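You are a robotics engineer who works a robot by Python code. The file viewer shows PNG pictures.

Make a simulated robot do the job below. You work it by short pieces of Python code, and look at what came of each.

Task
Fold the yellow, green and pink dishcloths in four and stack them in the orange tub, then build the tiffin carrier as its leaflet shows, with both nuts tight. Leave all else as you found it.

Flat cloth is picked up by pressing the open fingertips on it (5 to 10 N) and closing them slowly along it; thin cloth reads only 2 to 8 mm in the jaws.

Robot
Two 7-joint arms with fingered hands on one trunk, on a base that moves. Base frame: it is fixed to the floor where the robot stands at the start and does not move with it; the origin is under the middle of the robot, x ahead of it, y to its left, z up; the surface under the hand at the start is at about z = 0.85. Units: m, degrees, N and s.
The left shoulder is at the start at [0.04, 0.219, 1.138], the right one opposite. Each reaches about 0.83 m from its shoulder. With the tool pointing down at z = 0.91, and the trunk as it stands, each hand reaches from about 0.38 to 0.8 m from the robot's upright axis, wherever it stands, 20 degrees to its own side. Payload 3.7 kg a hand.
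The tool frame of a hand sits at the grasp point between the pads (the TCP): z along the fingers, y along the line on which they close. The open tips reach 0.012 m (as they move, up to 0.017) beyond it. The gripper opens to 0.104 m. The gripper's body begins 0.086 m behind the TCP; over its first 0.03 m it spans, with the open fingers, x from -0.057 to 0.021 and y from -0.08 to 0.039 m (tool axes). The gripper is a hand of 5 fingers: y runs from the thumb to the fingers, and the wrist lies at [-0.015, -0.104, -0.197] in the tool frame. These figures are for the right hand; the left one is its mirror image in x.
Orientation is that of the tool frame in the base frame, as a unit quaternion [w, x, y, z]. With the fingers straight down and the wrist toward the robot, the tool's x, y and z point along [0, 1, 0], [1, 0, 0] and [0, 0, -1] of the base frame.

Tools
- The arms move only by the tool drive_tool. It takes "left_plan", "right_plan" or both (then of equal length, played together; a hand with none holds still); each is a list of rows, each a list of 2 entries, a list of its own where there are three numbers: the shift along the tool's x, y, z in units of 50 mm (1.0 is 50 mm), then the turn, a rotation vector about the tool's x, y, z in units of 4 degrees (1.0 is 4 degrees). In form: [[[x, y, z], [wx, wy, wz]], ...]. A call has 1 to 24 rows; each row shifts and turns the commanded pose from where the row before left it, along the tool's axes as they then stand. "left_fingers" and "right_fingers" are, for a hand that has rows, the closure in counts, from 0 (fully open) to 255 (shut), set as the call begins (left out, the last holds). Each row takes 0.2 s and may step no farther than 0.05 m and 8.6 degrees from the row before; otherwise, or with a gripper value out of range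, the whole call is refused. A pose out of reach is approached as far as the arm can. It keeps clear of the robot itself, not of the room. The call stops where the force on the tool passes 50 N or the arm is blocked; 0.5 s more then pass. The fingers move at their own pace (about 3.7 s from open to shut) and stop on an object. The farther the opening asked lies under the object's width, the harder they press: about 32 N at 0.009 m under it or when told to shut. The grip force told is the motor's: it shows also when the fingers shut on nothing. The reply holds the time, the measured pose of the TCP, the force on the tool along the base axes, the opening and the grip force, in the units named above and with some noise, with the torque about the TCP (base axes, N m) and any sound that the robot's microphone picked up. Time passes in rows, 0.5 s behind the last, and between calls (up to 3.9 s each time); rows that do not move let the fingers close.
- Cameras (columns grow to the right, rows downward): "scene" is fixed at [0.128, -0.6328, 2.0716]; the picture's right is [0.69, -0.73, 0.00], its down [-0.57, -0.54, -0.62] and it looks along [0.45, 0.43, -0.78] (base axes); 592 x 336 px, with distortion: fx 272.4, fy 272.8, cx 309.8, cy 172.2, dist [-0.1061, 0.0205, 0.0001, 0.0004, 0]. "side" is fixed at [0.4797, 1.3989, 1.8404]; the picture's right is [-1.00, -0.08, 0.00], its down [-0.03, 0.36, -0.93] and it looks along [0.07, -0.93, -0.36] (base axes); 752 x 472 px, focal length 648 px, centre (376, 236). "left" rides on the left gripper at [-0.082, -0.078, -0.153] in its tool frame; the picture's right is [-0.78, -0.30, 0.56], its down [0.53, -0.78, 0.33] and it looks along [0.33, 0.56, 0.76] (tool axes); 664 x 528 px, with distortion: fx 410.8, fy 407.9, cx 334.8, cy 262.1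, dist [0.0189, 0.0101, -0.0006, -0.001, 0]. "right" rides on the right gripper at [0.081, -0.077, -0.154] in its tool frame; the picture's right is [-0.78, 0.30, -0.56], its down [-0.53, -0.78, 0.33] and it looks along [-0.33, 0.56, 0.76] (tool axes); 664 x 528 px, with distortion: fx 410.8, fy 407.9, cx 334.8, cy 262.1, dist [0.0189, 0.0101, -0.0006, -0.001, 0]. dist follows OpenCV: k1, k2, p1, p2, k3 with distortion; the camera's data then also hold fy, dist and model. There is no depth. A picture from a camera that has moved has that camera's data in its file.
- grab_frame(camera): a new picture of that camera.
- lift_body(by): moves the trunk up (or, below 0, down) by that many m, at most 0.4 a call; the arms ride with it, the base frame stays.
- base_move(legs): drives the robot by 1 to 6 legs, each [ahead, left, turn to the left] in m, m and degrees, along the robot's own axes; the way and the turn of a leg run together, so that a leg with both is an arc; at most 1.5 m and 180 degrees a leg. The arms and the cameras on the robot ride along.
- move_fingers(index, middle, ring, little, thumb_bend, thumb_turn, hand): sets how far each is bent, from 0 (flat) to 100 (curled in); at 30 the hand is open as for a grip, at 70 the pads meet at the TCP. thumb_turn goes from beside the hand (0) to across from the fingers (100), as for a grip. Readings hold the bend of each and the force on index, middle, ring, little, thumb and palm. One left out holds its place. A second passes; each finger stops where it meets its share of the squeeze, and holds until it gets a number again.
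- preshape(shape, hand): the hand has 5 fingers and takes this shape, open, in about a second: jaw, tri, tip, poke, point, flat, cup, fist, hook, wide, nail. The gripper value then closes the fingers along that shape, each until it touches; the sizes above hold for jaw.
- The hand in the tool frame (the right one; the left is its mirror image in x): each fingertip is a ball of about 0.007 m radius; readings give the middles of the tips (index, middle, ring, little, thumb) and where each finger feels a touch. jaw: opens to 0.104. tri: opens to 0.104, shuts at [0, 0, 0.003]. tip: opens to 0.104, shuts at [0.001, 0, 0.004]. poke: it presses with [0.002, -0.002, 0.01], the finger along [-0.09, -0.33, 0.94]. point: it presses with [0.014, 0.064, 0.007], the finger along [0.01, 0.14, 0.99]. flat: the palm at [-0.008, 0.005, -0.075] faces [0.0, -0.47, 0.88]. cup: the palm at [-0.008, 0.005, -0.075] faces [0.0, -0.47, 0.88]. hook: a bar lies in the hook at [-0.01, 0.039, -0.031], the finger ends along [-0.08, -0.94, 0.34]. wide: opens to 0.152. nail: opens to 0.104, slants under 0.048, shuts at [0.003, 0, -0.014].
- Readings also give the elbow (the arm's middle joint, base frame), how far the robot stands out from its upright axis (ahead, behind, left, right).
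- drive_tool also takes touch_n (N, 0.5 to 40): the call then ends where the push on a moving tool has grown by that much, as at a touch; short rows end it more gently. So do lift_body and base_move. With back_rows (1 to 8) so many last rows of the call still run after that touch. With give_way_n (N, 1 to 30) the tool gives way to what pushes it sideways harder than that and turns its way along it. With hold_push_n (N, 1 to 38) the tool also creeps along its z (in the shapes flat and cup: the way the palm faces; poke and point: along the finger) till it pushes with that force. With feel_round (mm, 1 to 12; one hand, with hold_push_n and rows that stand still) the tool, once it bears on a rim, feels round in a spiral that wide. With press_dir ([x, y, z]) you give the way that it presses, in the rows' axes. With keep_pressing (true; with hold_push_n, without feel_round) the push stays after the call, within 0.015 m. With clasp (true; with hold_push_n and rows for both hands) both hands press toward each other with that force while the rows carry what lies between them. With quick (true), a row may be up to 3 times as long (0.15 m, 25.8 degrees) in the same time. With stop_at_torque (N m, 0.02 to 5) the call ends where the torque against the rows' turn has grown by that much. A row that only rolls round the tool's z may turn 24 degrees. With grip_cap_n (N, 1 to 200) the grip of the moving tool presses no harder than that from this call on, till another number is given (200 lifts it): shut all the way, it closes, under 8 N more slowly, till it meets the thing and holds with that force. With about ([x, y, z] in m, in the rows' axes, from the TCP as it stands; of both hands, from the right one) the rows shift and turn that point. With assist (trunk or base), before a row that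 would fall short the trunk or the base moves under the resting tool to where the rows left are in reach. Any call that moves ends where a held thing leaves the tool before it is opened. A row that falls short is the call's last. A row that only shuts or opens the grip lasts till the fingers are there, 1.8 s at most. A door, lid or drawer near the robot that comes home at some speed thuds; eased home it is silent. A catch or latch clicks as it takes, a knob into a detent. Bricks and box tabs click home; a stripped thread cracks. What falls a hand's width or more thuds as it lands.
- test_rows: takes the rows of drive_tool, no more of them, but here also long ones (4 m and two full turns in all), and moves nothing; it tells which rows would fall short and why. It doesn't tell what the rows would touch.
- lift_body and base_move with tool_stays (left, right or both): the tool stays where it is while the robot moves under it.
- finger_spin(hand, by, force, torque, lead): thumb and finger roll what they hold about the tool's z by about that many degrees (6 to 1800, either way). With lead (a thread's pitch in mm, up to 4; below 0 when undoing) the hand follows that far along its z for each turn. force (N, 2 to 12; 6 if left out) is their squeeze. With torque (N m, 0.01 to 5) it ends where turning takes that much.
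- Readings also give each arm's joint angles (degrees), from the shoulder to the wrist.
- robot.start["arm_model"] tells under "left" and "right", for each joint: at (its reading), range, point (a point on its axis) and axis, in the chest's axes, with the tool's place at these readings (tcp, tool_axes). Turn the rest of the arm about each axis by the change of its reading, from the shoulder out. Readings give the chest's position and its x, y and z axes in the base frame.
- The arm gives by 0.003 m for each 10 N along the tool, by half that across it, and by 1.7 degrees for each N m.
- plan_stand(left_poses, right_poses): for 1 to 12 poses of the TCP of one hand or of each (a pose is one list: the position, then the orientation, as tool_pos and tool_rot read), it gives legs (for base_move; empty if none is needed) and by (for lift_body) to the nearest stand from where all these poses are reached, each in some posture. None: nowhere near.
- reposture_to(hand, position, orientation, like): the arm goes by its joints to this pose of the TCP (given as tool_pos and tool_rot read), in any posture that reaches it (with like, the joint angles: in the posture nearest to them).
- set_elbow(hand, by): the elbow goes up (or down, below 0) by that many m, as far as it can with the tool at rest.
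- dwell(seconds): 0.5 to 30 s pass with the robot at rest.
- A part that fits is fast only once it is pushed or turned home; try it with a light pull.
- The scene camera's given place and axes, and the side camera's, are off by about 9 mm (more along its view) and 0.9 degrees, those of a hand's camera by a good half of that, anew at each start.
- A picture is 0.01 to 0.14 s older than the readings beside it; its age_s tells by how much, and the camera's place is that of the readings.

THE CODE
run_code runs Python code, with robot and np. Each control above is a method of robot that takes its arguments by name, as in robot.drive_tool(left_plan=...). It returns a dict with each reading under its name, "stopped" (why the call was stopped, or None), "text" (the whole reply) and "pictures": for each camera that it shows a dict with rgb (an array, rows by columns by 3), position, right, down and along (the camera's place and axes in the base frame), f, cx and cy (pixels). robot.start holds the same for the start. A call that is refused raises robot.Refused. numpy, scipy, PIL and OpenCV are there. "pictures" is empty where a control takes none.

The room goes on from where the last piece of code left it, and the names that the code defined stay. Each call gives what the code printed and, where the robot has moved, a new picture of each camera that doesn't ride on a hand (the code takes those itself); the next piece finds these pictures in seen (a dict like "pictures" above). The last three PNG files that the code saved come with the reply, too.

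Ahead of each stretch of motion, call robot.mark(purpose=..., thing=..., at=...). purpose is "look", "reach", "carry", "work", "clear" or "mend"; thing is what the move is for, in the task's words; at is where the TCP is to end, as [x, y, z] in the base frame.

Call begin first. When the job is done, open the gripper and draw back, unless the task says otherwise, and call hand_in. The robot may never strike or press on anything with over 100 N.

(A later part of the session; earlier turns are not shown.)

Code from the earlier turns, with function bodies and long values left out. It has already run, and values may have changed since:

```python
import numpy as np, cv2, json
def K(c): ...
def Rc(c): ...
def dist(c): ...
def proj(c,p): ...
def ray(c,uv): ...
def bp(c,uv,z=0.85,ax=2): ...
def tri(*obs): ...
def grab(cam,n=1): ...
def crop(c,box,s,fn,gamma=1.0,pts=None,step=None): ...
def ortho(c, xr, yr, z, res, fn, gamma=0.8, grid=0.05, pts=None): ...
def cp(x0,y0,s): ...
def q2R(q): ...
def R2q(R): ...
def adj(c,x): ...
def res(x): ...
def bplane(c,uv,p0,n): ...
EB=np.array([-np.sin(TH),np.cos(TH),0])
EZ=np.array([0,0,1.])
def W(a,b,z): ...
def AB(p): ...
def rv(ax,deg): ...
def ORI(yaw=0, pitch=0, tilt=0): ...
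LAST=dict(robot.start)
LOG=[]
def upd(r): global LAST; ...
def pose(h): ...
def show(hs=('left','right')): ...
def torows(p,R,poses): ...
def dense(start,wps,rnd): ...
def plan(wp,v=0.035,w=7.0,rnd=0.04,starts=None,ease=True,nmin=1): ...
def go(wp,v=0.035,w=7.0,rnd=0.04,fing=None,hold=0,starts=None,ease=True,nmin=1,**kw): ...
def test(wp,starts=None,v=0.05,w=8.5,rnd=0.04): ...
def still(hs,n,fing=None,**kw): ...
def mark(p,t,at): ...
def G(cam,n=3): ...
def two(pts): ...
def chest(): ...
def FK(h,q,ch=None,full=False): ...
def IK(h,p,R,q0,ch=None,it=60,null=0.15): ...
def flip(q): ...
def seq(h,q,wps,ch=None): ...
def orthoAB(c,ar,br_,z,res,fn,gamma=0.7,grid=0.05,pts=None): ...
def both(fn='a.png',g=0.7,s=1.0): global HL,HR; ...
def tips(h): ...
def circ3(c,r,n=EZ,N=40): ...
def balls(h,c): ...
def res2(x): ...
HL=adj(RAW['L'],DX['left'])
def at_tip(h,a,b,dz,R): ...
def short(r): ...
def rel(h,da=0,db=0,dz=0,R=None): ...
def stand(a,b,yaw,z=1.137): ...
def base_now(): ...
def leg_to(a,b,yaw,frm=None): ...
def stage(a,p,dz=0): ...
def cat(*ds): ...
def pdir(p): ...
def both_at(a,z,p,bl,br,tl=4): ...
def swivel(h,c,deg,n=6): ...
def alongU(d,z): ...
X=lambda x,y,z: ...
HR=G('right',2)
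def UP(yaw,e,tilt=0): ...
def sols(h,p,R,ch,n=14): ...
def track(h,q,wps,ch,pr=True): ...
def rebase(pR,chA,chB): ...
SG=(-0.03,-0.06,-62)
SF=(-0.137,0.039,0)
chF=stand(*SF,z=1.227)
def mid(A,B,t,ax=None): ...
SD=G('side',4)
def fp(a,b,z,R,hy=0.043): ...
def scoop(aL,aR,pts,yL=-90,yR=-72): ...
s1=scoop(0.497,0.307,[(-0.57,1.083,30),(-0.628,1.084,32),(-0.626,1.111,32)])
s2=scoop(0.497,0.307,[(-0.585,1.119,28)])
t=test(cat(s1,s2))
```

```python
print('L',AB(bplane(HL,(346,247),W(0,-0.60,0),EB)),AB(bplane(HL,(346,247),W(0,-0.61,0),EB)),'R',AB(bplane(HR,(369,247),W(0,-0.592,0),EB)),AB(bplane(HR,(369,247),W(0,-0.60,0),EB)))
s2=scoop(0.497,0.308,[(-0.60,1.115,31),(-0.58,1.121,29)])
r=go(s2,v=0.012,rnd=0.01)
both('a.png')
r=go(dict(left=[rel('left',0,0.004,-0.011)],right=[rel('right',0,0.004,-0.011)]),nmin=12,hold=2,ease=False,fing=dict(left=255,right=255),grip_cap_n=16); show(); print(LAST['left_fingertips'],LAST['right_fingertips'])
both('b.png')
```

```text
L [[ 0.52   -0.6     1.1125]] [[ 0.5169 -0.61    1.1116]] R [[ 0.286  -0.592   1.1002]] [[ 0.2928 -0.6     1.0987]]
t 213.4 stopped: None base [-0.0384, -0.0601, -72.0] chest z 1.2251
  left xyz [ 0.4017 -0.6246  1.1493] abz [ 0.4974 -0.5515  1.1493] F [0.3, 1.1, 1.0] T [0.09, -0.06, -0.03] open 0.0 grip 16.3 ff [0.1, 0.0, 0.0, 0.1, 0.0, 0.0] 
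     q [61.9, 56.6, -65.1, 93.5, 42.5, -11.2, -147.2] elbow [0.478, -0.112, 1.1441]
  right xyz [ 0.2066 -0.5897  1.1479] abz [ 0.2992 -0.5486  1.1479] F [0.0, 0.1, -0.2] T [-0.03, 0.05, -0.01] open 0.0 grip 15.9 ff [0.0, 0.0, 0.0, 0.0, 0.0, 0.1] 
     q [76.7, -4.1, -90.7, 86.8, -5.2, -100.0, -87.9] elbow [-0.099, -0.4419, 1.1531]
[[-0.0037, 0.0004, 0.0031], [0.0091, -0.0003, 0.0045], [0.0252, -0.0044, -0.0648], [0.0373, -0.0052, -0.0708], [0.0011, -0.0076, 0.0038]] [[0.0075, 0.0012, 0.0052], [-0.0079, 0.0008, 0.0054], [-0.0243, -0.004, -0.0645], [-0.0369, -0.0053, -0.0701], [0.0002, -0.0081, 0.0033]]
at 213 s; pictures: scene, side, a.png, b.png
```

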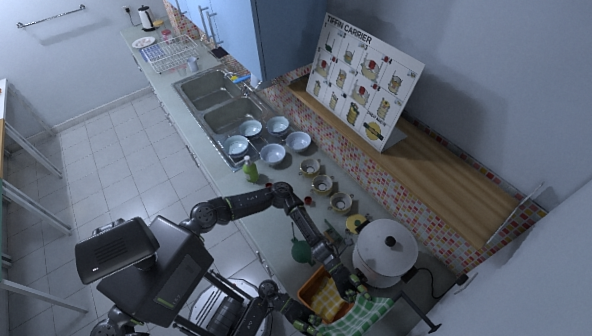

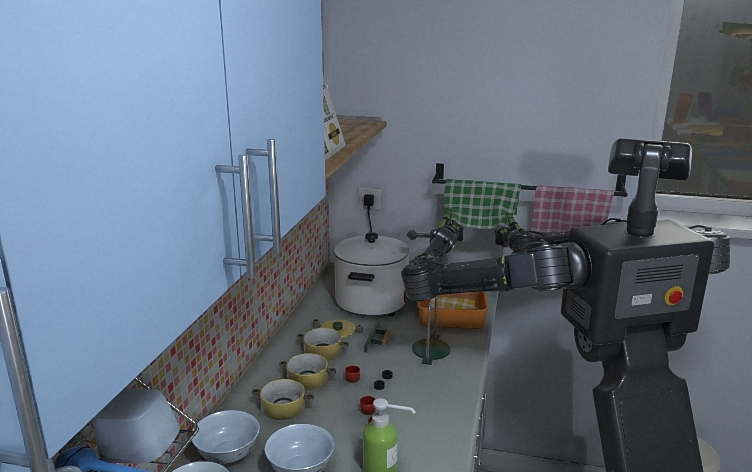

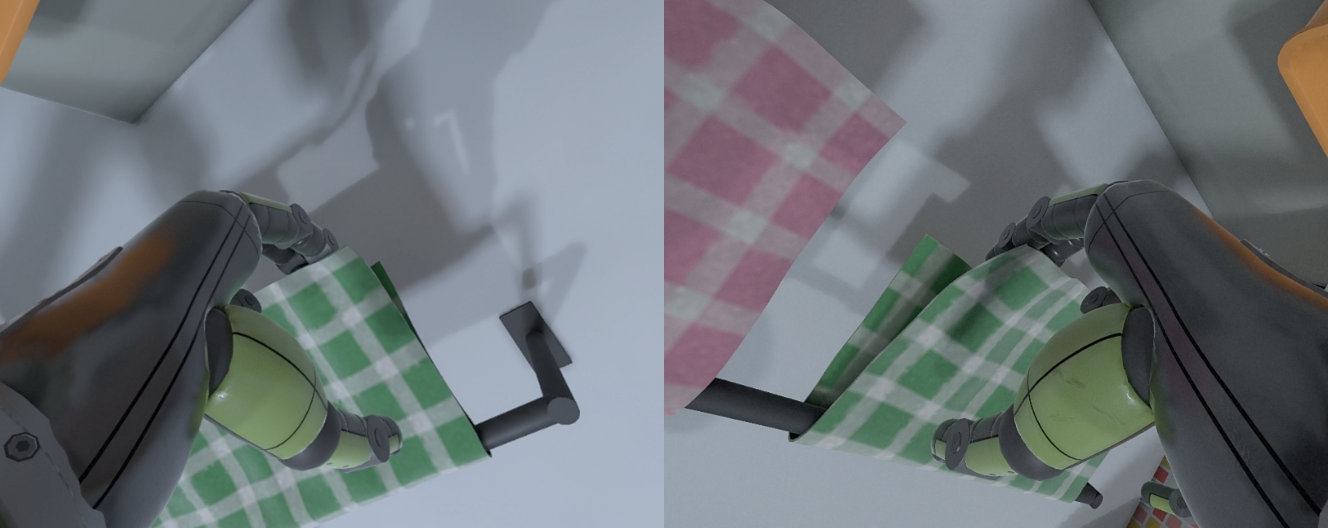

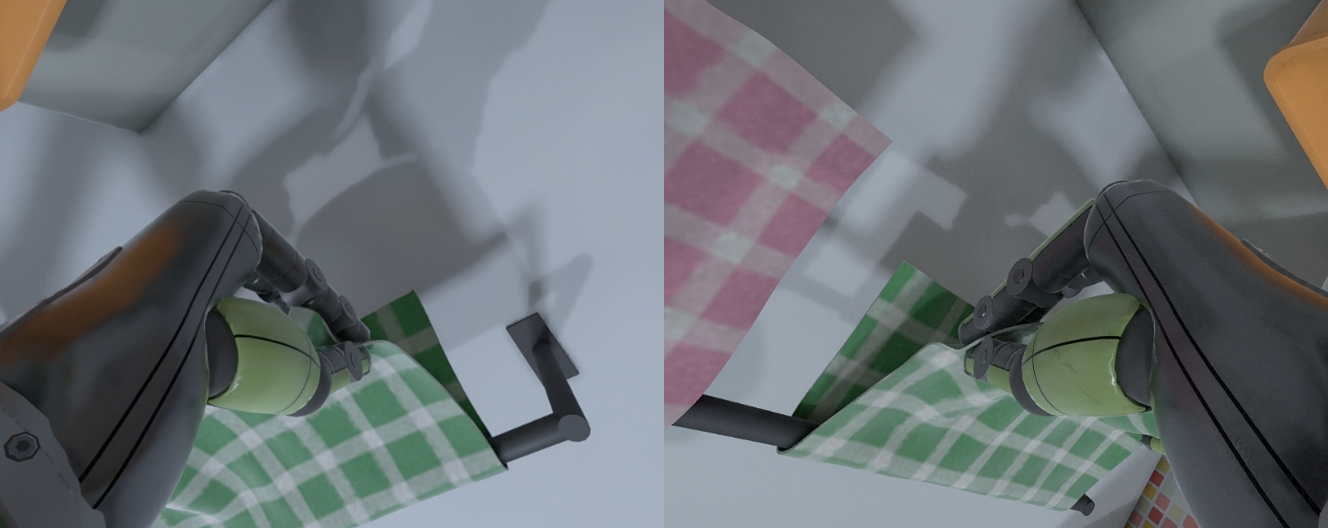

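```python
def pair(c,yaw,e,half=0.099,dz=0.001):
    # c: middle (a,b,z); yaw: heading of the pull-in direction; left hand lies to its left
    l=rv(EZ,yaw)@EB
    return dict(left=[(W(*c)+l*half+dz*EZ,UP(yaw,e))],right=[(W(*c)-l*half,UP(yaw+18,e))])
wp=cat(pair((0.398,-0.51,1.21),-90,18),pair((0.385,-0.455,1.32),-86,5),pair((0.37,-0.41,1.40),-78,0))
t=test(wp)
if not short(t):
    mark('carry','green dishcloth',wp['right'][-1][0])
    r=go(wp,v=0.02,w=5); show(); print(short(r)); both('a.png')
```

```text
every row is in reach
left fingertips at the last pose, as now bent (base frame): [[0.402, -0.463, 1.4], [0.389, -0.464, 1.401], [0.369, -0.396, 1.406], [0.357, -0.392, 1.406], [0.397, -0.464, 1.409]]
right fingertips at the last pose, as now bent (base frame): [[0.195, -0.476, 1.399], [0.21, -0.471, 1.399], [0.202, -0.4, 1.404], [0.211, -0.391, 1.405], [0.203, -0.473, 1.408]]
t 217.3 stopped: None base [-0.0384, -0.0601, -72.0] chest z 1.2247
  left xyz [ 0.397  -0.4597  1.401 ] abz [ 0.4661 -0.3895  1.401 ] F [-0.3, 0.9, 0.1] T [-0.08, -0.07, 0.03] open 0.0 grip 16.2 ff [0.0, 0.0, 0.1, 0.0, 0.0, 0.0] 
     q [122.1, 62.9, -73.1, 103.0, 90.7, -83.5, -151.7] elbow [0.4841, -0.071, 1.3161]
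  right xyz [ 0.2009 -0.4696  1.3995] abz [ 0.2741 -0.431   1.3995] F [-0.2, 0.2, -0.4] T [-0.07, 0.04, 0.03] open 0.0 grip 15.6 ff [0.0, 0.0, 0.1, 0.0, 0.0, 0.0] 
     q [137.4, -2.4, -85.5, 83.1, 84.1, -91.8, -96.3] elbow [-0.1369, -0.3561, 1.459]
[]
at 219 s; pictures: scene, side, a.png
```

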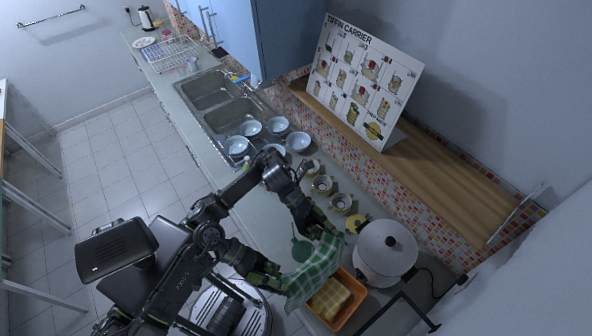

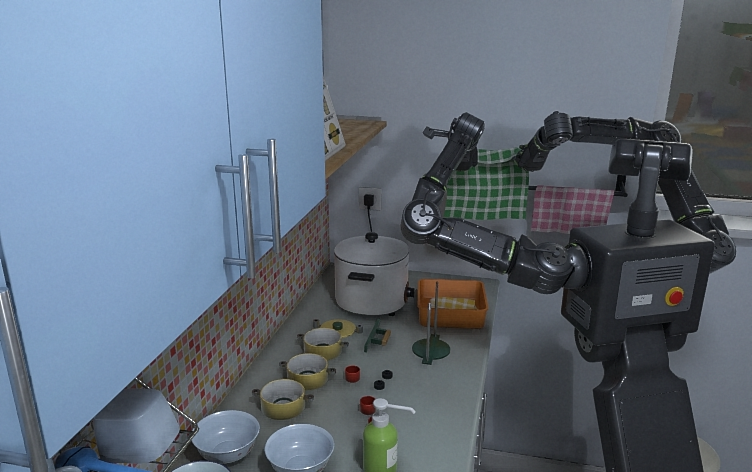

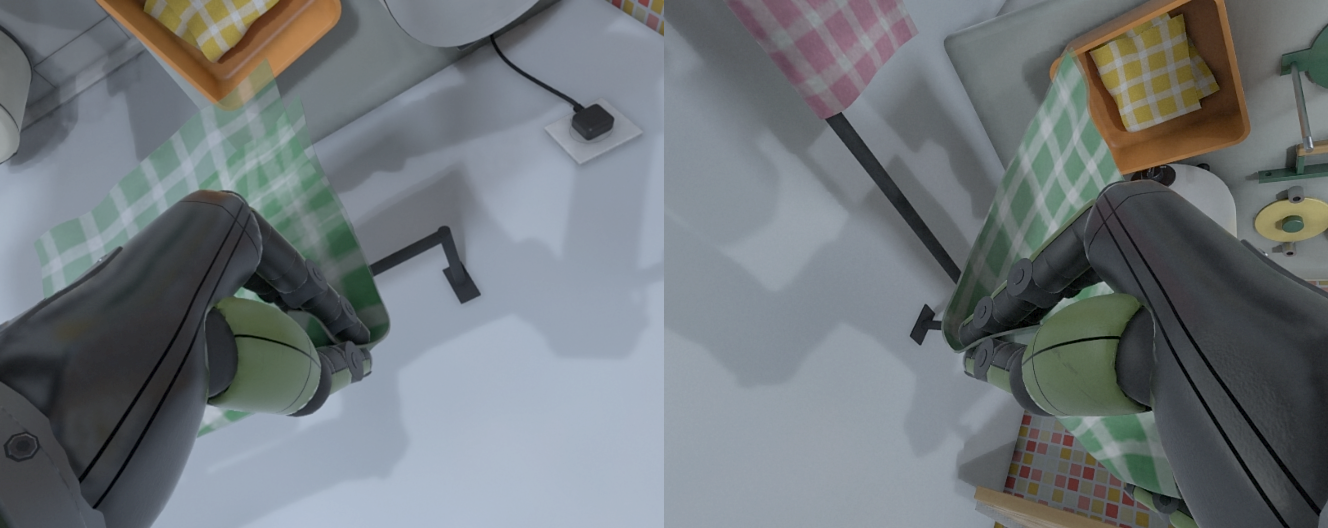

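```python
show('left');show('right')
```

```text
t 217.3 stopped: None base [-0.0384, -0.0601, -72.0] chest z 1.2247
  left xyz [ 0.397  -0.4597  1.401 ] abz [ 0.4661 -0.3895  1.401 ] F [-0.3, 0.9, 0.1] T [-0.08, -0.07, 0.03] open 0.0 grip 16.2 ff [0.0, 0.0, 0.1, 0.0, 0.0, 0.0] 
     q [122.1, 62.9, -73.1, 103.0, 90.7, -83.5, -151.7] elbow [0.4841, -0.071, 1.3161]
t 217.3 stopped: None base [-0.0384, -0.0601, -72.0] chest z 1.2247
  right xyz [ 0.2009 -0.4696  1.3995] abz [ 0.2741 -0.431   1.3995] F [-0.2, 0.2, -0.4] T [-0.07, 0.04, 0.03] open 0.0 grip 15.6 ff [0.0, 0.0, 0.1, 0.0, 0.0, 0.0] 
     q [137.4, -2.4, -85.5, 83.1, 84.1, -91.8, -96.3] elbow [-0.1369, -0.3561, 1.459]
at 219 s; pictures: none, as the robot has not moved
```

```python
S=G('scene',3); D=G('side',3)
crop(S,(0,0,592,336),2,'s.png',0.8); crop(D,(0,0,752,472),1.6,'d.png',0.8); both('a.png')
```

```text
at 221 s; pictures: s.png, d.png, a.png
```

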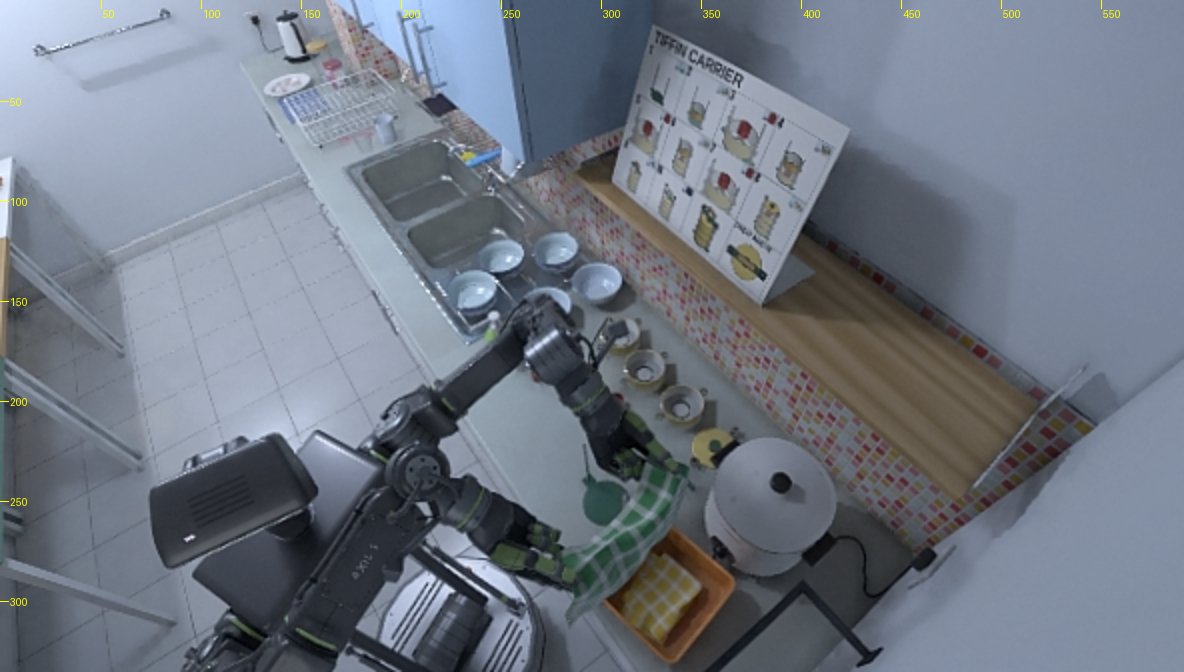

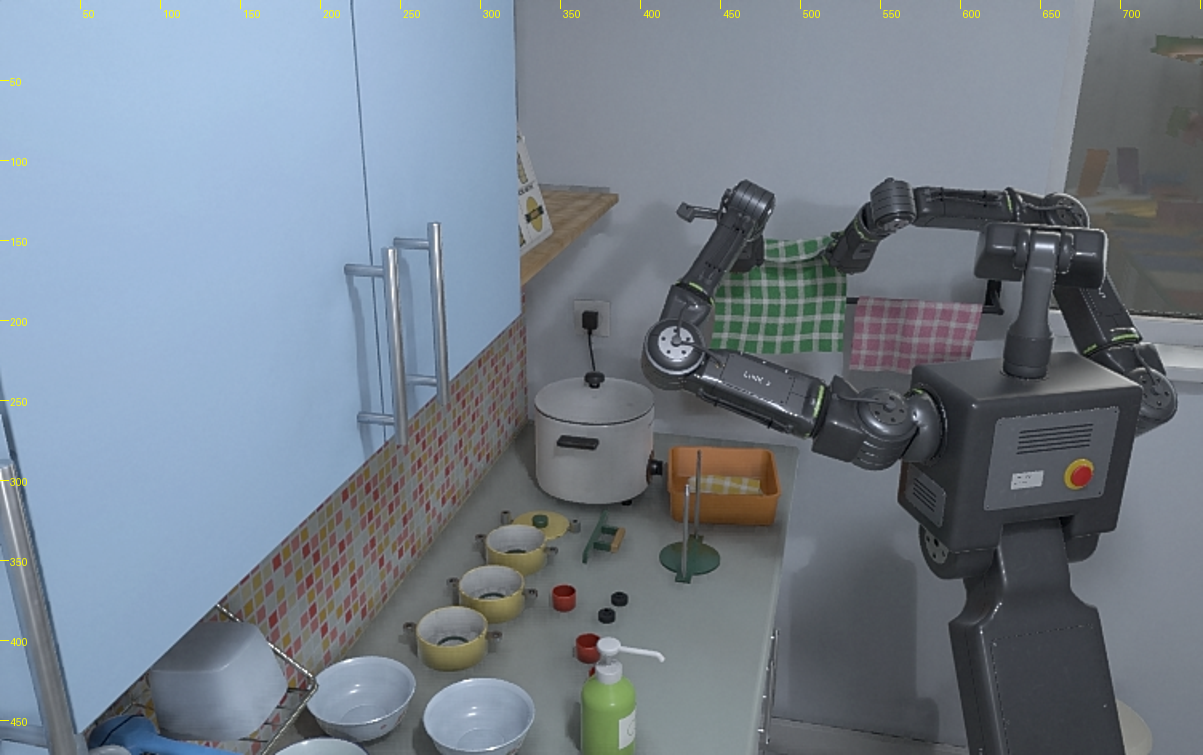

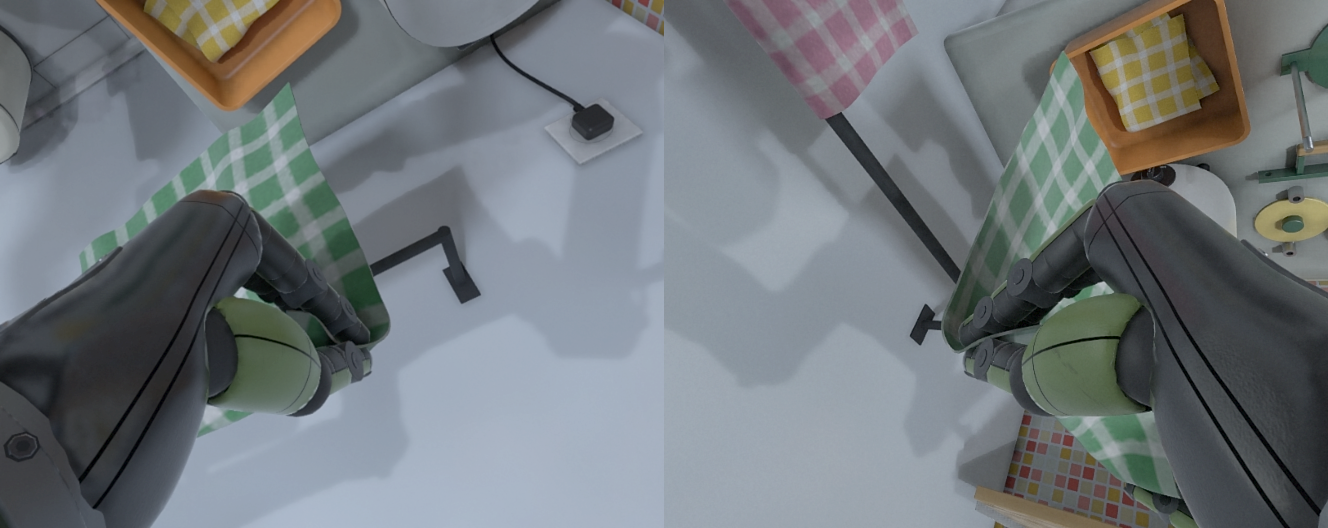

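```python
leg=leg_to(*SF); print(leg, SF, base_now())
p0,hd=base_now(); ch0=chest()
for s in np.linspace(0,1,6):
    t=np.radians(leg[2]*s); k=np.sinc(t/2/np.pi)
    d=rv(EZ,hd+np.degrees(t)/2)@np.array([leg[0],leg[1],0])*s*k
    M=rv(EZ,np.degrees(t)); 
    o=[]
    for h in ('left','right'):
        f=FK(h,np.array(LAST[h+'_joint angles']),ch0,True)
        for P in (f[0],f[2][3],f[2][5]):
            o.append(np.round(AB(p0+d+M@(P-p0)),2))
    print(round(s,1),*o)
print(chF, ch0)
for l in LOG[-6:]: print(l if isinstance(l,str) else type(l))
```

```text
[-0.15492145589239914, 0.03433073143185182, 62.7] (-0.137, 0.039, 0) (array([-0.0384, -0.0601,  0.    ]), -72.0)
0.0 [ 0.47 -0.39  1.4 ] [0.49 0.01 1.31] [ 0.41 -0.2   1.51] [ 0.27 -0.43  1.4 ] [-0.07 -0.37  1.46] [ 0.19 -0.25  1.51]
0.2 [ 0.51 -0.24  1.4 ] [0.45 0.15 1.31] [ 0.42 -0.07  1.51] [ 0.33 -0.32  1.4 ] [-0.02 -0.34  1.46] [ 0.21 -0.17  1.51]
0.4 [ 0.53 -0.09  1.4 ] [0.38 0.28 1.31] [0.4  0.06 1.51] [ 0.37 -0.21  1.4 ] [ 0.03 -0.31  1.46] [ 0.22 -0.08  1.51]
0.6 [0.51 0.06 1.4 ] [0.29 0.39 1.31] [0.35 0.18 1.51] [ 0.38 -0.09  1.4 ] [ 0.07 -0.26  1.46] [ 0.2  -0.    1.51]
0.8 [0.46 0.2  1.4 ] [0.17 0.48 1.31] [0.27 0.28 1.51] [0.36 0.03 1.4 ] [ 0.1  -0.2   1.46] [0.17 0.08 1.51]
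1.0 [0.37 0.33 1.4 ] [0.03 0.54 1.31] [0.18 0.37 1.51] [0.32 0.14 1.4 ] [ 0.11 -0.14  1.46] [0.13 0.15 1.51]
(array([-0.1289,  0.0606,  1.227 ]), array([[ 0.9869,  0.1616,  0.    ],
       [-0.1616,  0.9869,  0.    ],
       [ 0.    ,  0.    ,  1.    ]])) (array([-0.0356, -0.0592,  1.2247]), array([[ 0.3099,  0.9508,  0.0025],
       [-0.9508,  0.3099, -0.0011],
       [-0.0018, -0.002 ,  1.    ]]))
<class 'dict'>
<class 'dict'>
<class 'dict'>
<class 'dict'>
<class 'dict'>
<class 'dict'>
at 221 s; pictures: none, as the robot has not moved
```

```python
mark('carry','green dishcloth',W(0.32,0.14,1.40))
r=upd(robot.base_move(legs=[leg])); show()
both('a.png')
ch=chest()
for h in ('left','right'):
    wps=[pair((0.34,0.092,1.16),0,-25)[h][0],pair((0.36,0.092,1.11),0,-30)[h][0],pair((0.485,0.092,0.98),0,-35)[h][0],pair((0.35,0.092,0.878),0,-40)[h][0]]
    track(h,np.array(LAST[h+'_joint angles']),wps,ch)
```

```text
t 224.5 stopped: None base [-0.128, 0.0638, -11.1] chest z 1.2249
  left xyz [0.4366 0.2488 1.4007] abz [0.3907 0.3161 1.4007] F [-1.1, 0.7, 0.2] T [-0.01, -0.1, -0.04] open 0.0 grip 16.7 ff [0.0, 0.0, 0.0, 0.1, 0.0, 0.0] 
     q [122.1, 62.7, -73.2, 103.0, 90.4, -83.6, -151.1] elbow [0.138, 0.514, 1.3171]
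  right xyz [0.3491 0.0725 1.3993] abz [0.3328 0.128  1.3993] F [-0.5, 0.2, -0.1] T [-0.07, -0.02, -0.02] open 0.0 grip 16.0 ff [0.0, 0.1, 0.0, 0.0, 0.0, 0.0] 
     q [137.3, -2.3, -85.5, 83.2, 84.1, -91.9, -96.3] elbow [0.085, -0.167, 1.4589]
  left [0.34 0.19 1.16] [110.  44. -89. 123.  83. -90. -99.] err 0.000 step 8 elb [0.15 0.46 1.31] wr [0.21 0.18 1.34]
  left [0.36 0.19 1.11] [ 105.   42.  -93.  118.   81.  -86. -103.] err 0.000 step 3 elb [0.16 0.46 1.29] wr [0.24 0.18 1.3 ]
  left [0.48 0.19 0.98] [  90.   31.  -98.   83.   76.  -72. -122.] err 0.000 step 9 elb [0.2  0.4  1.22] wr [0.38 0.18 1.18]
  left [0.35 0.19 0.88] [  80.   39. -104.  108.   62.  -70. -102.] err 0.000 step 6 elb [0.17 0.44 1.17] wr [0.27 0.18 1.09]
  right [ 0.34 -0.01  1.16] [ 113.   30.  -93.  116.   86.  -78. -111.] err 0.000 step 8 elb [ 0.15 -0.32  1.34] wr [ 0.21 -0.03  1.34]
  right [ 0.36 -0.01  1.11] [ 108.   28.  -97.  110.   85.  -76. -115.] err 0.000 step 3 elb [ 0.17 -0.31  1.31] wr [ 0.24 -0.03  1.3 ]
  right [ 0.48 -0.01  0.98] [  91.   16. -101.   74.   82.  -66. -139.] err 0.000 step 9 elb [ 0.21 -0.25  1.23] wr [ 0.38 -0.02  1.18]
  right [ 0.35 -0.01  0.88] [  83.   22. -108.  100.   67.  -65. -115.] err 0.000 step 7 elb [ 0.19 -0.29  1.18] wr [ 0.27 -0.02  1.08]
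at 226 s; pictures: scene, side, a.png
```

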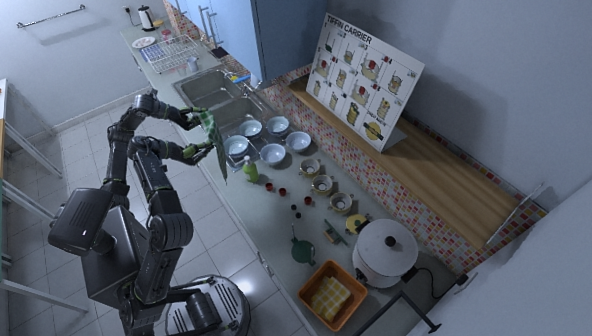

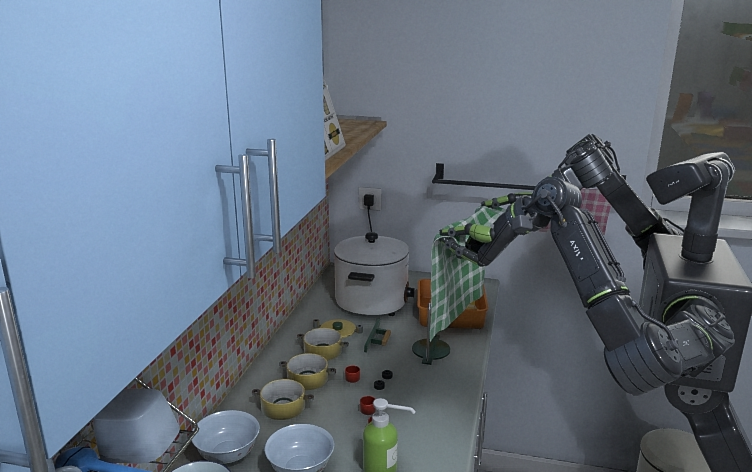

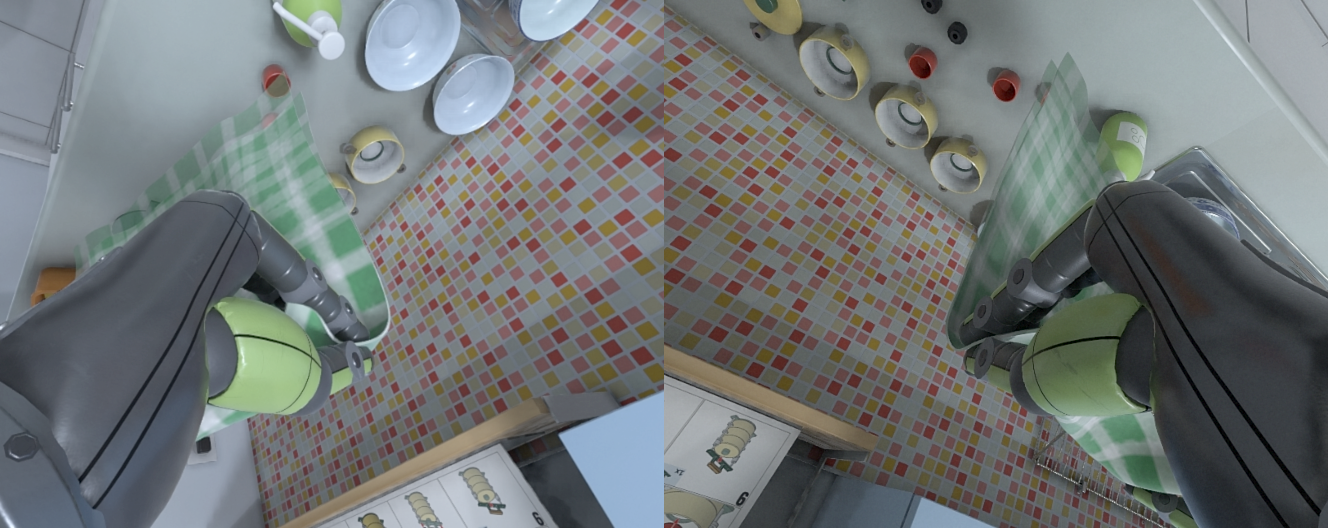

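```python
mark('work','green dishcloth (first fold)',W(0.315,0.092,1.145))
r=go(pair((0.315,0.092,1.145),0,-28),v=0.025,w=4,hold=3); print(short(r)); show()
both('a.png'); D=G('side',2); crop(D,(380,200,620,440),4,'d.png',0.8)
```

```text
[]
t 230.9 stopped: None base [-0.128, 0.0637, -11.1] chest z 1.2249
  left xyz [0.3421 0.1381 1.1463] abz [0.3153 0.1916 1.1463] F [-0.6, 0.2, 0.3] T [0.0, -0.08, -0.02] open 0.0 grip 16.1 ff [0.0, 0.1, 0.1, 0.0, 0.1, 0.0] 
     q [109.4, 45.4, -88.2, 127.2, 85.3, -91.2, -96.6] elbow [0.213, 0.437, 1.3052]
  right xyz [ 0.3096 -0.057   1.1456] abz [ 0.3147 -0.0062  1.1456] F [-0.1, 0.1, 0.3] T [-0.05, 0.03, -0.01] open 0.0 grip 15.9 ff [0.1, 0.1, 0.0, 0.1, 0.0, 0.0] 
     q [112.6, 29.1, -92.4, 119.4, 87.4, -79.8, -107.4] elbow [0.104, -0.3441, 1.3351]
at 231 s; pictures: scene, side, a.png, d.png
```

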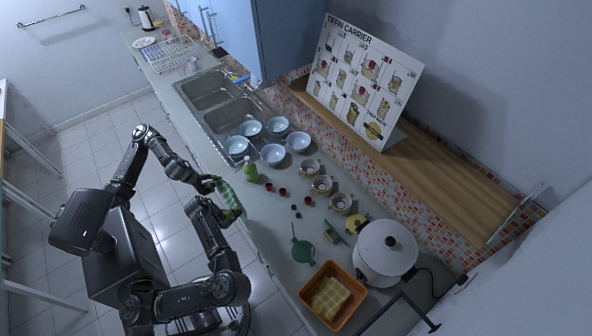

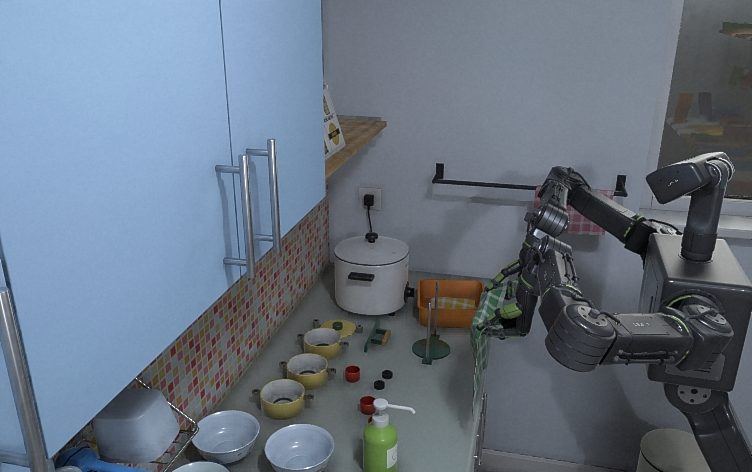

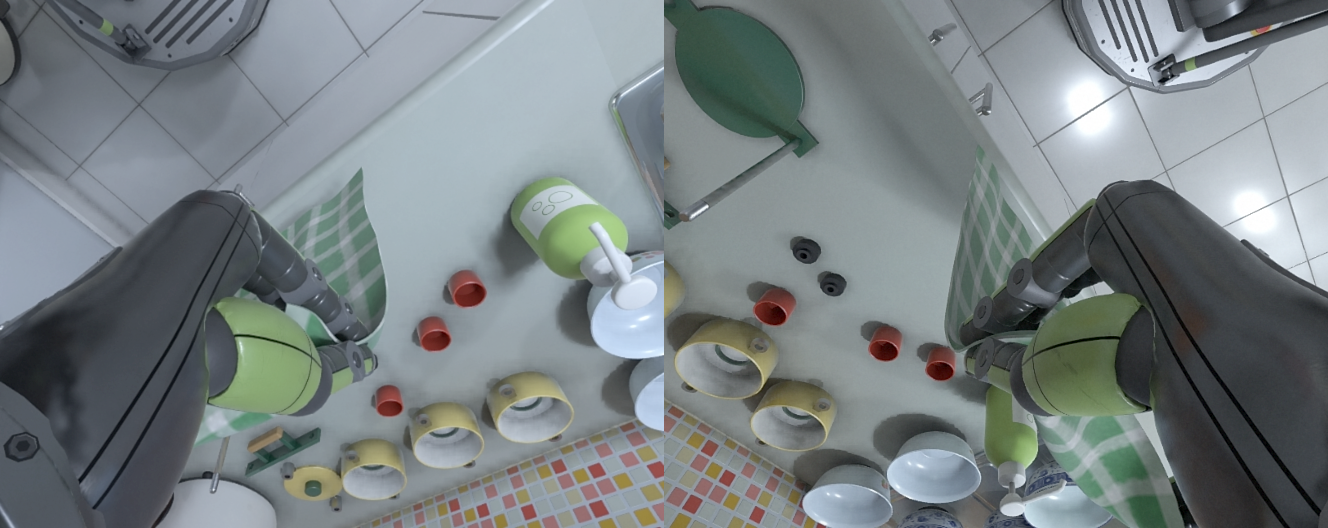

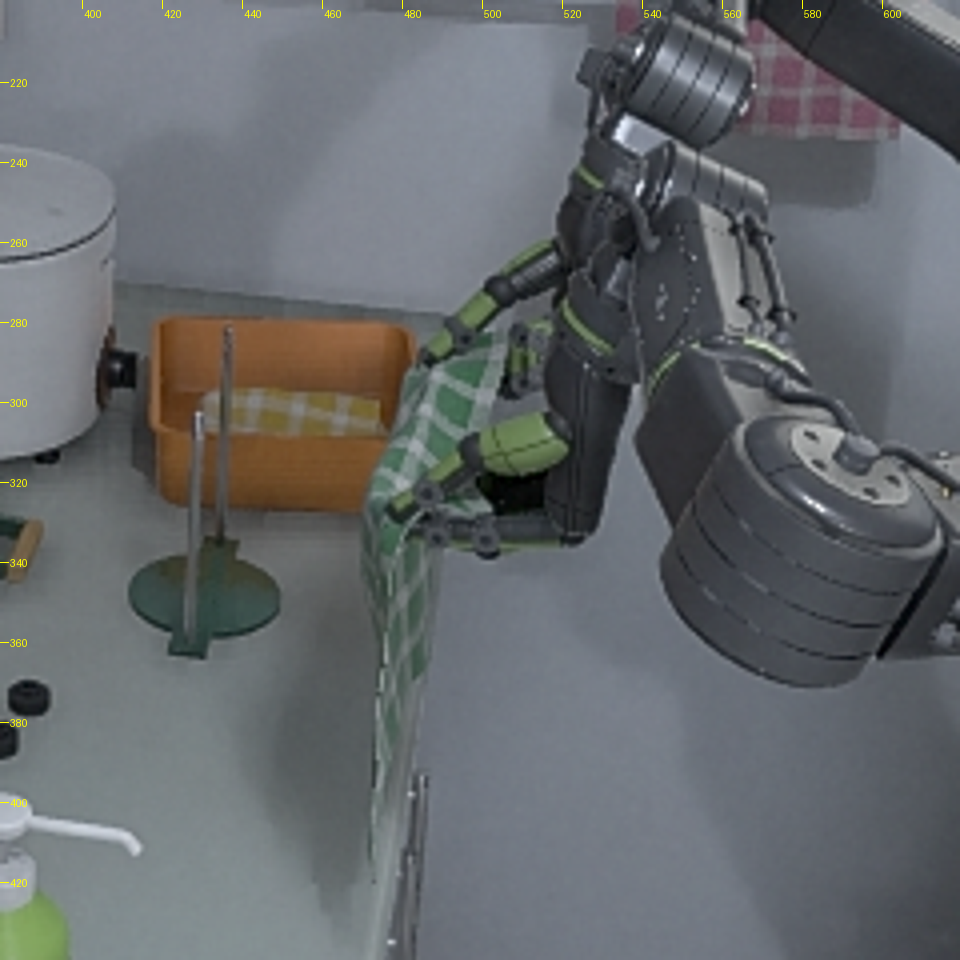

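```python
both('a.png'); D=G('side',3)
crop(HL,(240,120,420,360),4,'l.png',0.8); crop(HR,(260,110,440,360),4,'r.png',0.8); crop(D,(440,340,520,460),8,'d.png',0.8)
p,res=tri((HL,(362,168)),(D,(473,420))); print(AB(p),res)
for z in (0.86,0.88,0.90,0.92): print(z,AB(bp(HL,(362,168),z)[0]),AB(bp(HR,(313,144),z)[0]))
```

```text
[0.3232 0.2083 0.9175] [0.001 0.001]
0.86 [0.3421 0.1984 0.86  ] [ 0.327  -0.0226  0.86  ]
0.88 [0.3359 0.2018 0.88  ] [ 0.323  -0.0268  0.88  ]
0.9 [0.3297 0.2051 0.9   ] [ 0.319  -0.0309  0.9   ]
0.92 [0.3234 0.2085 0.92  ] [ 0.315  -0.0351  0.92  ]
at 231 s; pictures: l.png, r.png, d.png
```

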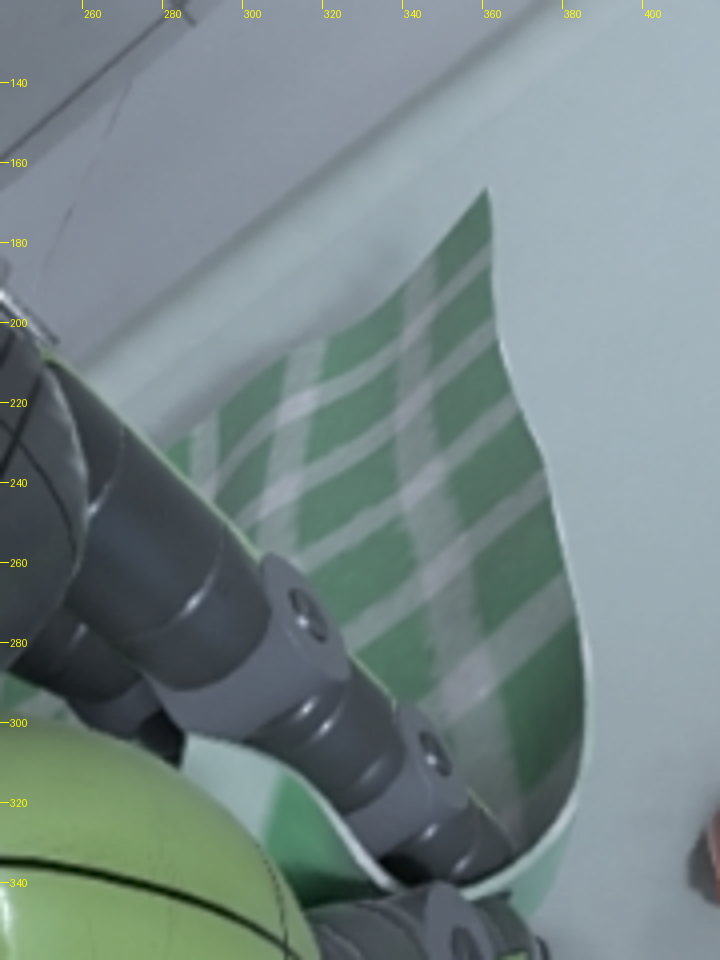

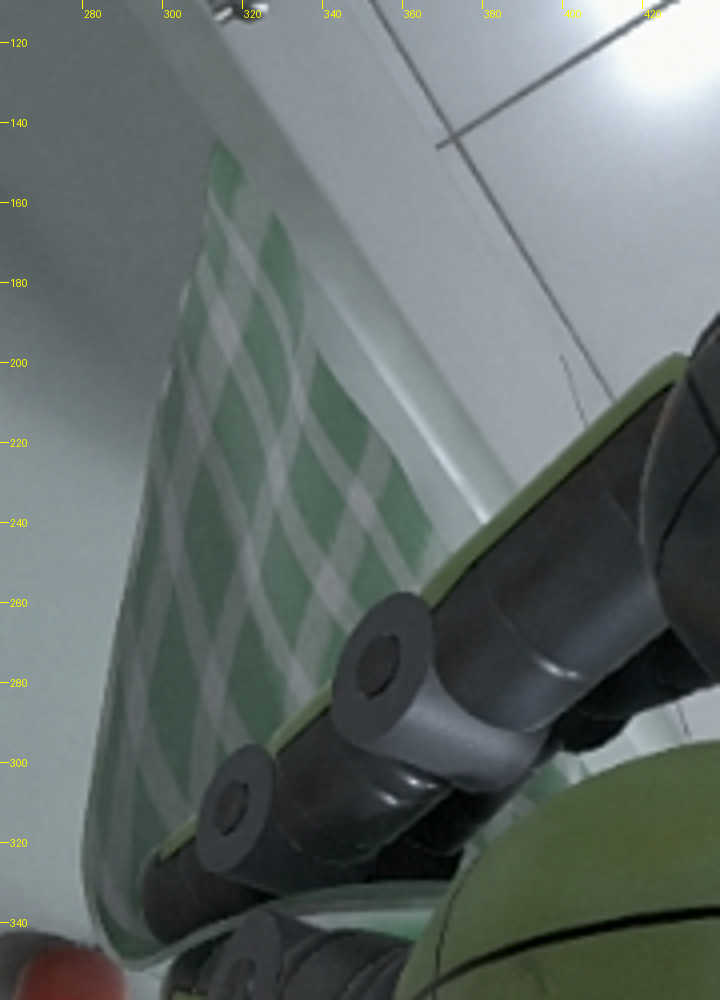

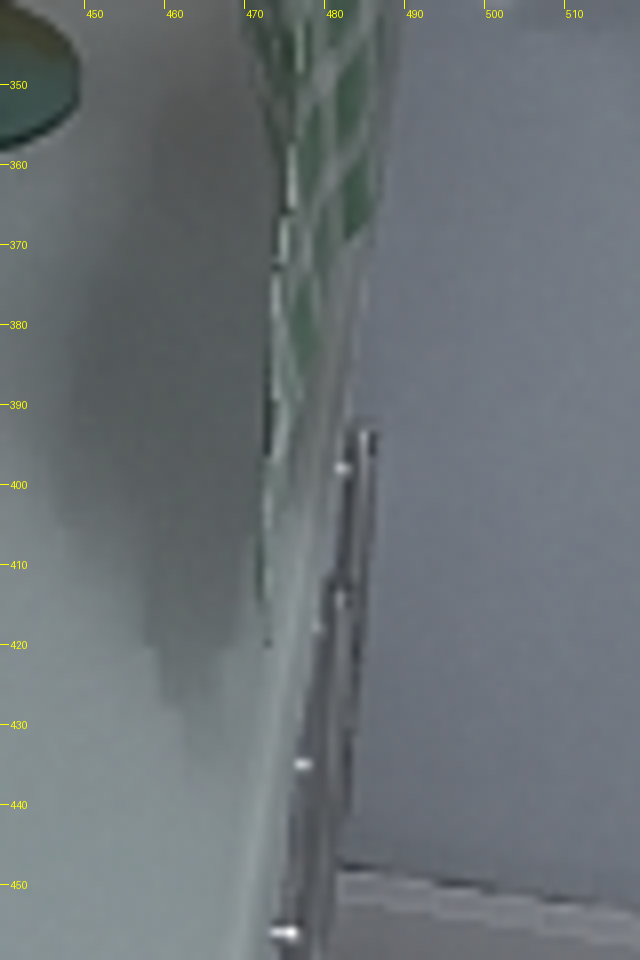

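```python
def PP(pts,b=0.092,yaw=0): return cat(*[pair((a,b,z),yaw,e) for a,z,e in pts])
wp=PP([(0.324,1.092,-29),(0.346,1.072,-30),(0.368,1.058,-31),(0.468,0.960,-35)])
for p,R in wp['right']: print(AB(p+R@np.array([0.081,-0.077,-0.154])),AB(p+R@np.array([0.024,0.04,-0.06])))
r=go(wp,v=0.018,w=4,rnd=0.015); print(short(r)); show()
both('a.png'); D=G('side',2); crop(D,(380,260,560,470),4.5,'d.png',0.8)
```

```text
[ 0.2564 -0.1141  1.234 ] [ 0.2631 -0.052   1.0861]
[ 0.2808 -0.1134  1.2157] [ 0.285  -0.0521  1.0674]
[ 0.3052 -0.1126  1.2033] [ 0.3069 -0.0521  1.0546]
[ 0.4151 -0.1094  1.1114] [ 0.4069 -0.0521  0.9616]
[]
t 234.5 stopped: None base [-0.128, 0.0637, -11.1] chest z 1.2241
  left xyz [0.4929 0.1135 0.9614] abz [0.4681 0.1917 0.9614] F [-0.7, 0.1, 0.4] T [-0.01, -0.09, 0.0] open 0.0 grip 16.0 ff [0.0, 0.0, 0.1, 0.1, 0.1, 0.1] 
     q [88.2, 33.2, -98.9, 89.0, 72.2, -70.9, -117.8] elbow [0.2549, 0.373, 1.2129]
  right xyz [ 0.4608 -0.0813  0.9611] abz [ 0.4679 -0.0058  0.9611] F [-0.5, 0.0, 0.1] T [-0.04, -0.06, 0.01] open 0.0 grip 16.2 ff [0.0, 0.0, 0.0, 0.0, 0.0, 0.1] 
     q [90.5, 17.5, -102.7, 80.0, 79.2, -64.4, -133.7] elbow [0.1578, -0.293, 1.2229]
at 235 s; pictures: scene, side, a.png, d.png
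```

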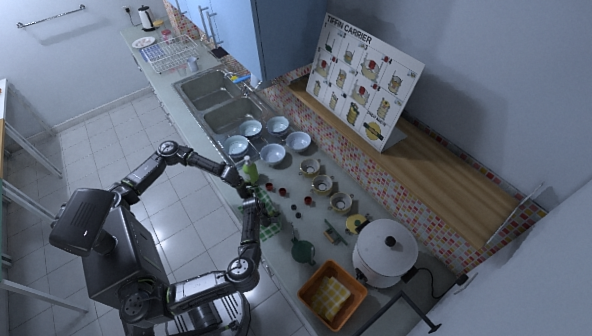

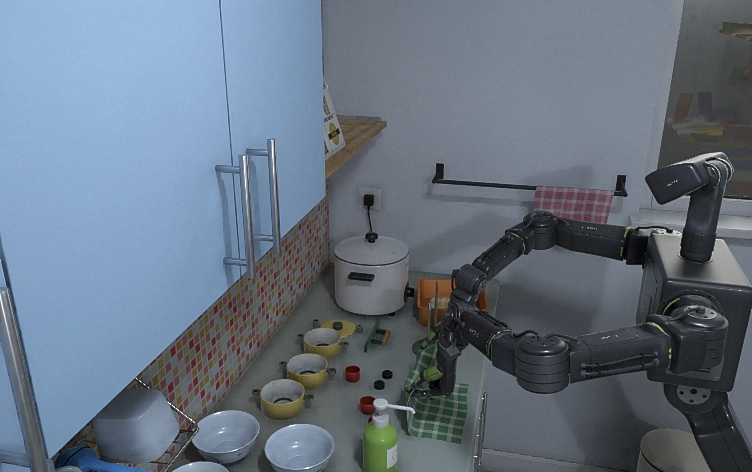

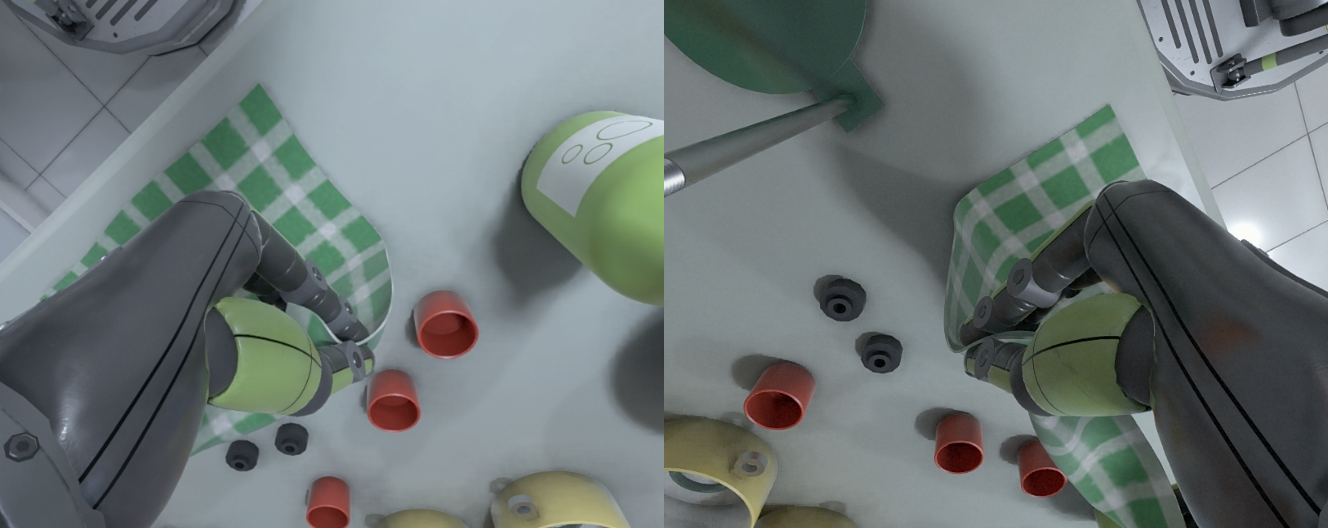

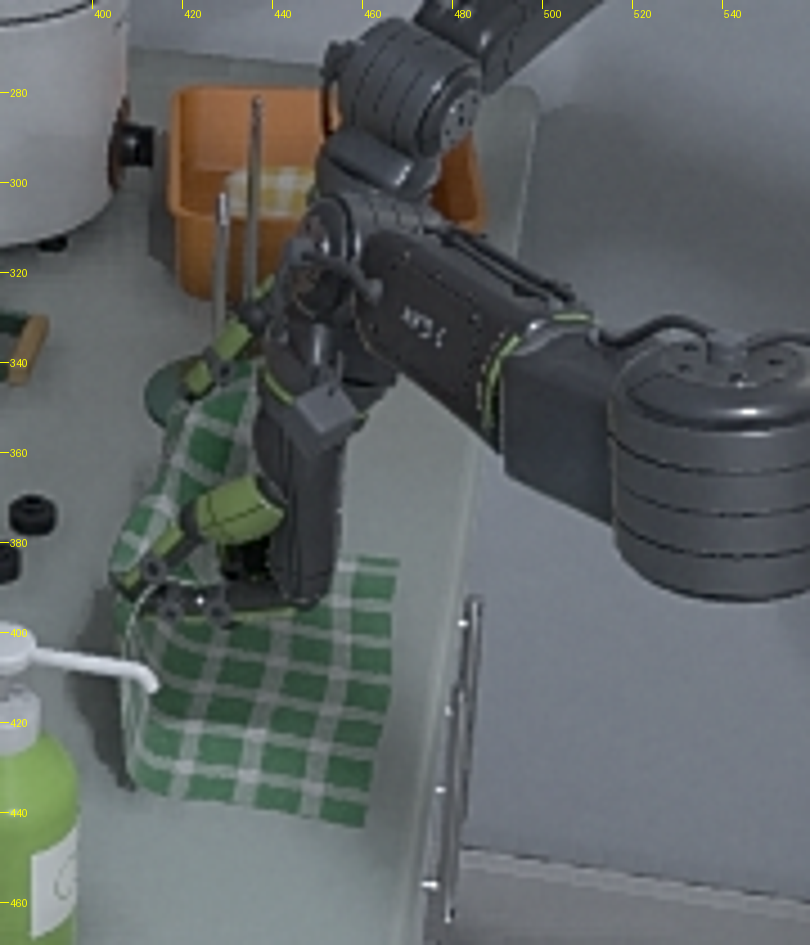

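```python
cL=AB(bp(HL,(259,83),0.852)[0]); cR=AB(bp(HR,(446,104),0.852)[0]); print(cL,cR,np.linalg.norm(cL-cR))
crop(HL,(230,240,410,380),5,'l.png',0.7); crop(HR,(260,260,520,440),4,'r.png',0.7)
p,R=pose('left')
for y in (-0.005,0,0.005,0.01):
    for uv in [(286,303),(310,311),(345,342),(370,340)]:
        q=bplane(HL,uv,p+R@np.array([0,y,0]),R[:,1]); q=np.array(q).reshape(-1,3)[0]; print(y,uv,np.round(R.T@(q-p),3))
print(np.round(np.array(LAST['left_fingertips']),3)); print(np.round(np.array(LAST['right_fingertips']),3))
```

```text
[0.3507 0.21   0.852 ] [ 0.3549 -0.0386  0.852 ] 0.24865151409119224
-0.005 (286, 303) [-0.013 -0.005 -0.06 ]
-0.005 (310, 311) [-0.014 -0.005 -0.048]
-0.005 (345, 342) [-0.005 -0.005 -0.011]
-0.005 (370, 340) [-0.011 -0.005 -0.   ]
0 (286, 303) [-0.008 -0.    -0.053]
0 (310, 311) [-0.009  0.    -0.04 ]
0 (345, 342) [ 0.001 -0.    -0.001]
0 (370, 340) [-0.006  0.     0.011]
0.005 (286, 303) [-0.004  0.005 -0.046]
0.005 (310, 311) [-0.005  0.005 -0.032]
0.005 (345, 342) [0.006 0.005 0.01 ]
0.005 (370, 340) [-0.001  0.005  0.023]
0.01 (286, 303) [ 0.001  0.01  -0.039]
0.01 (310, 311) [ 0.     0.01  -0.024]
0.01 (345, 342) [0.011 0.01  0.021]
0.01 (370, 340) [0.003 0.01  0.034]
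[[-0.004  0.     0.003]
 [ 0.009 -0.002  0.003]
 [ 0.025 -0.004 -0.065]
 [ 0.037 -0.005 -0.071]
 [-0.001 -0.009  0.004]]
[[ 0.007 -0.     0.003]
 [-0.008  0.002  0.004]
 [-0.024 -0.004 -0.064]
 [-0.037 -0.005 -0.07 ]
 [-0.001 -0.008  0.004]]
at 235 s; pictures: l.png, r.png
```

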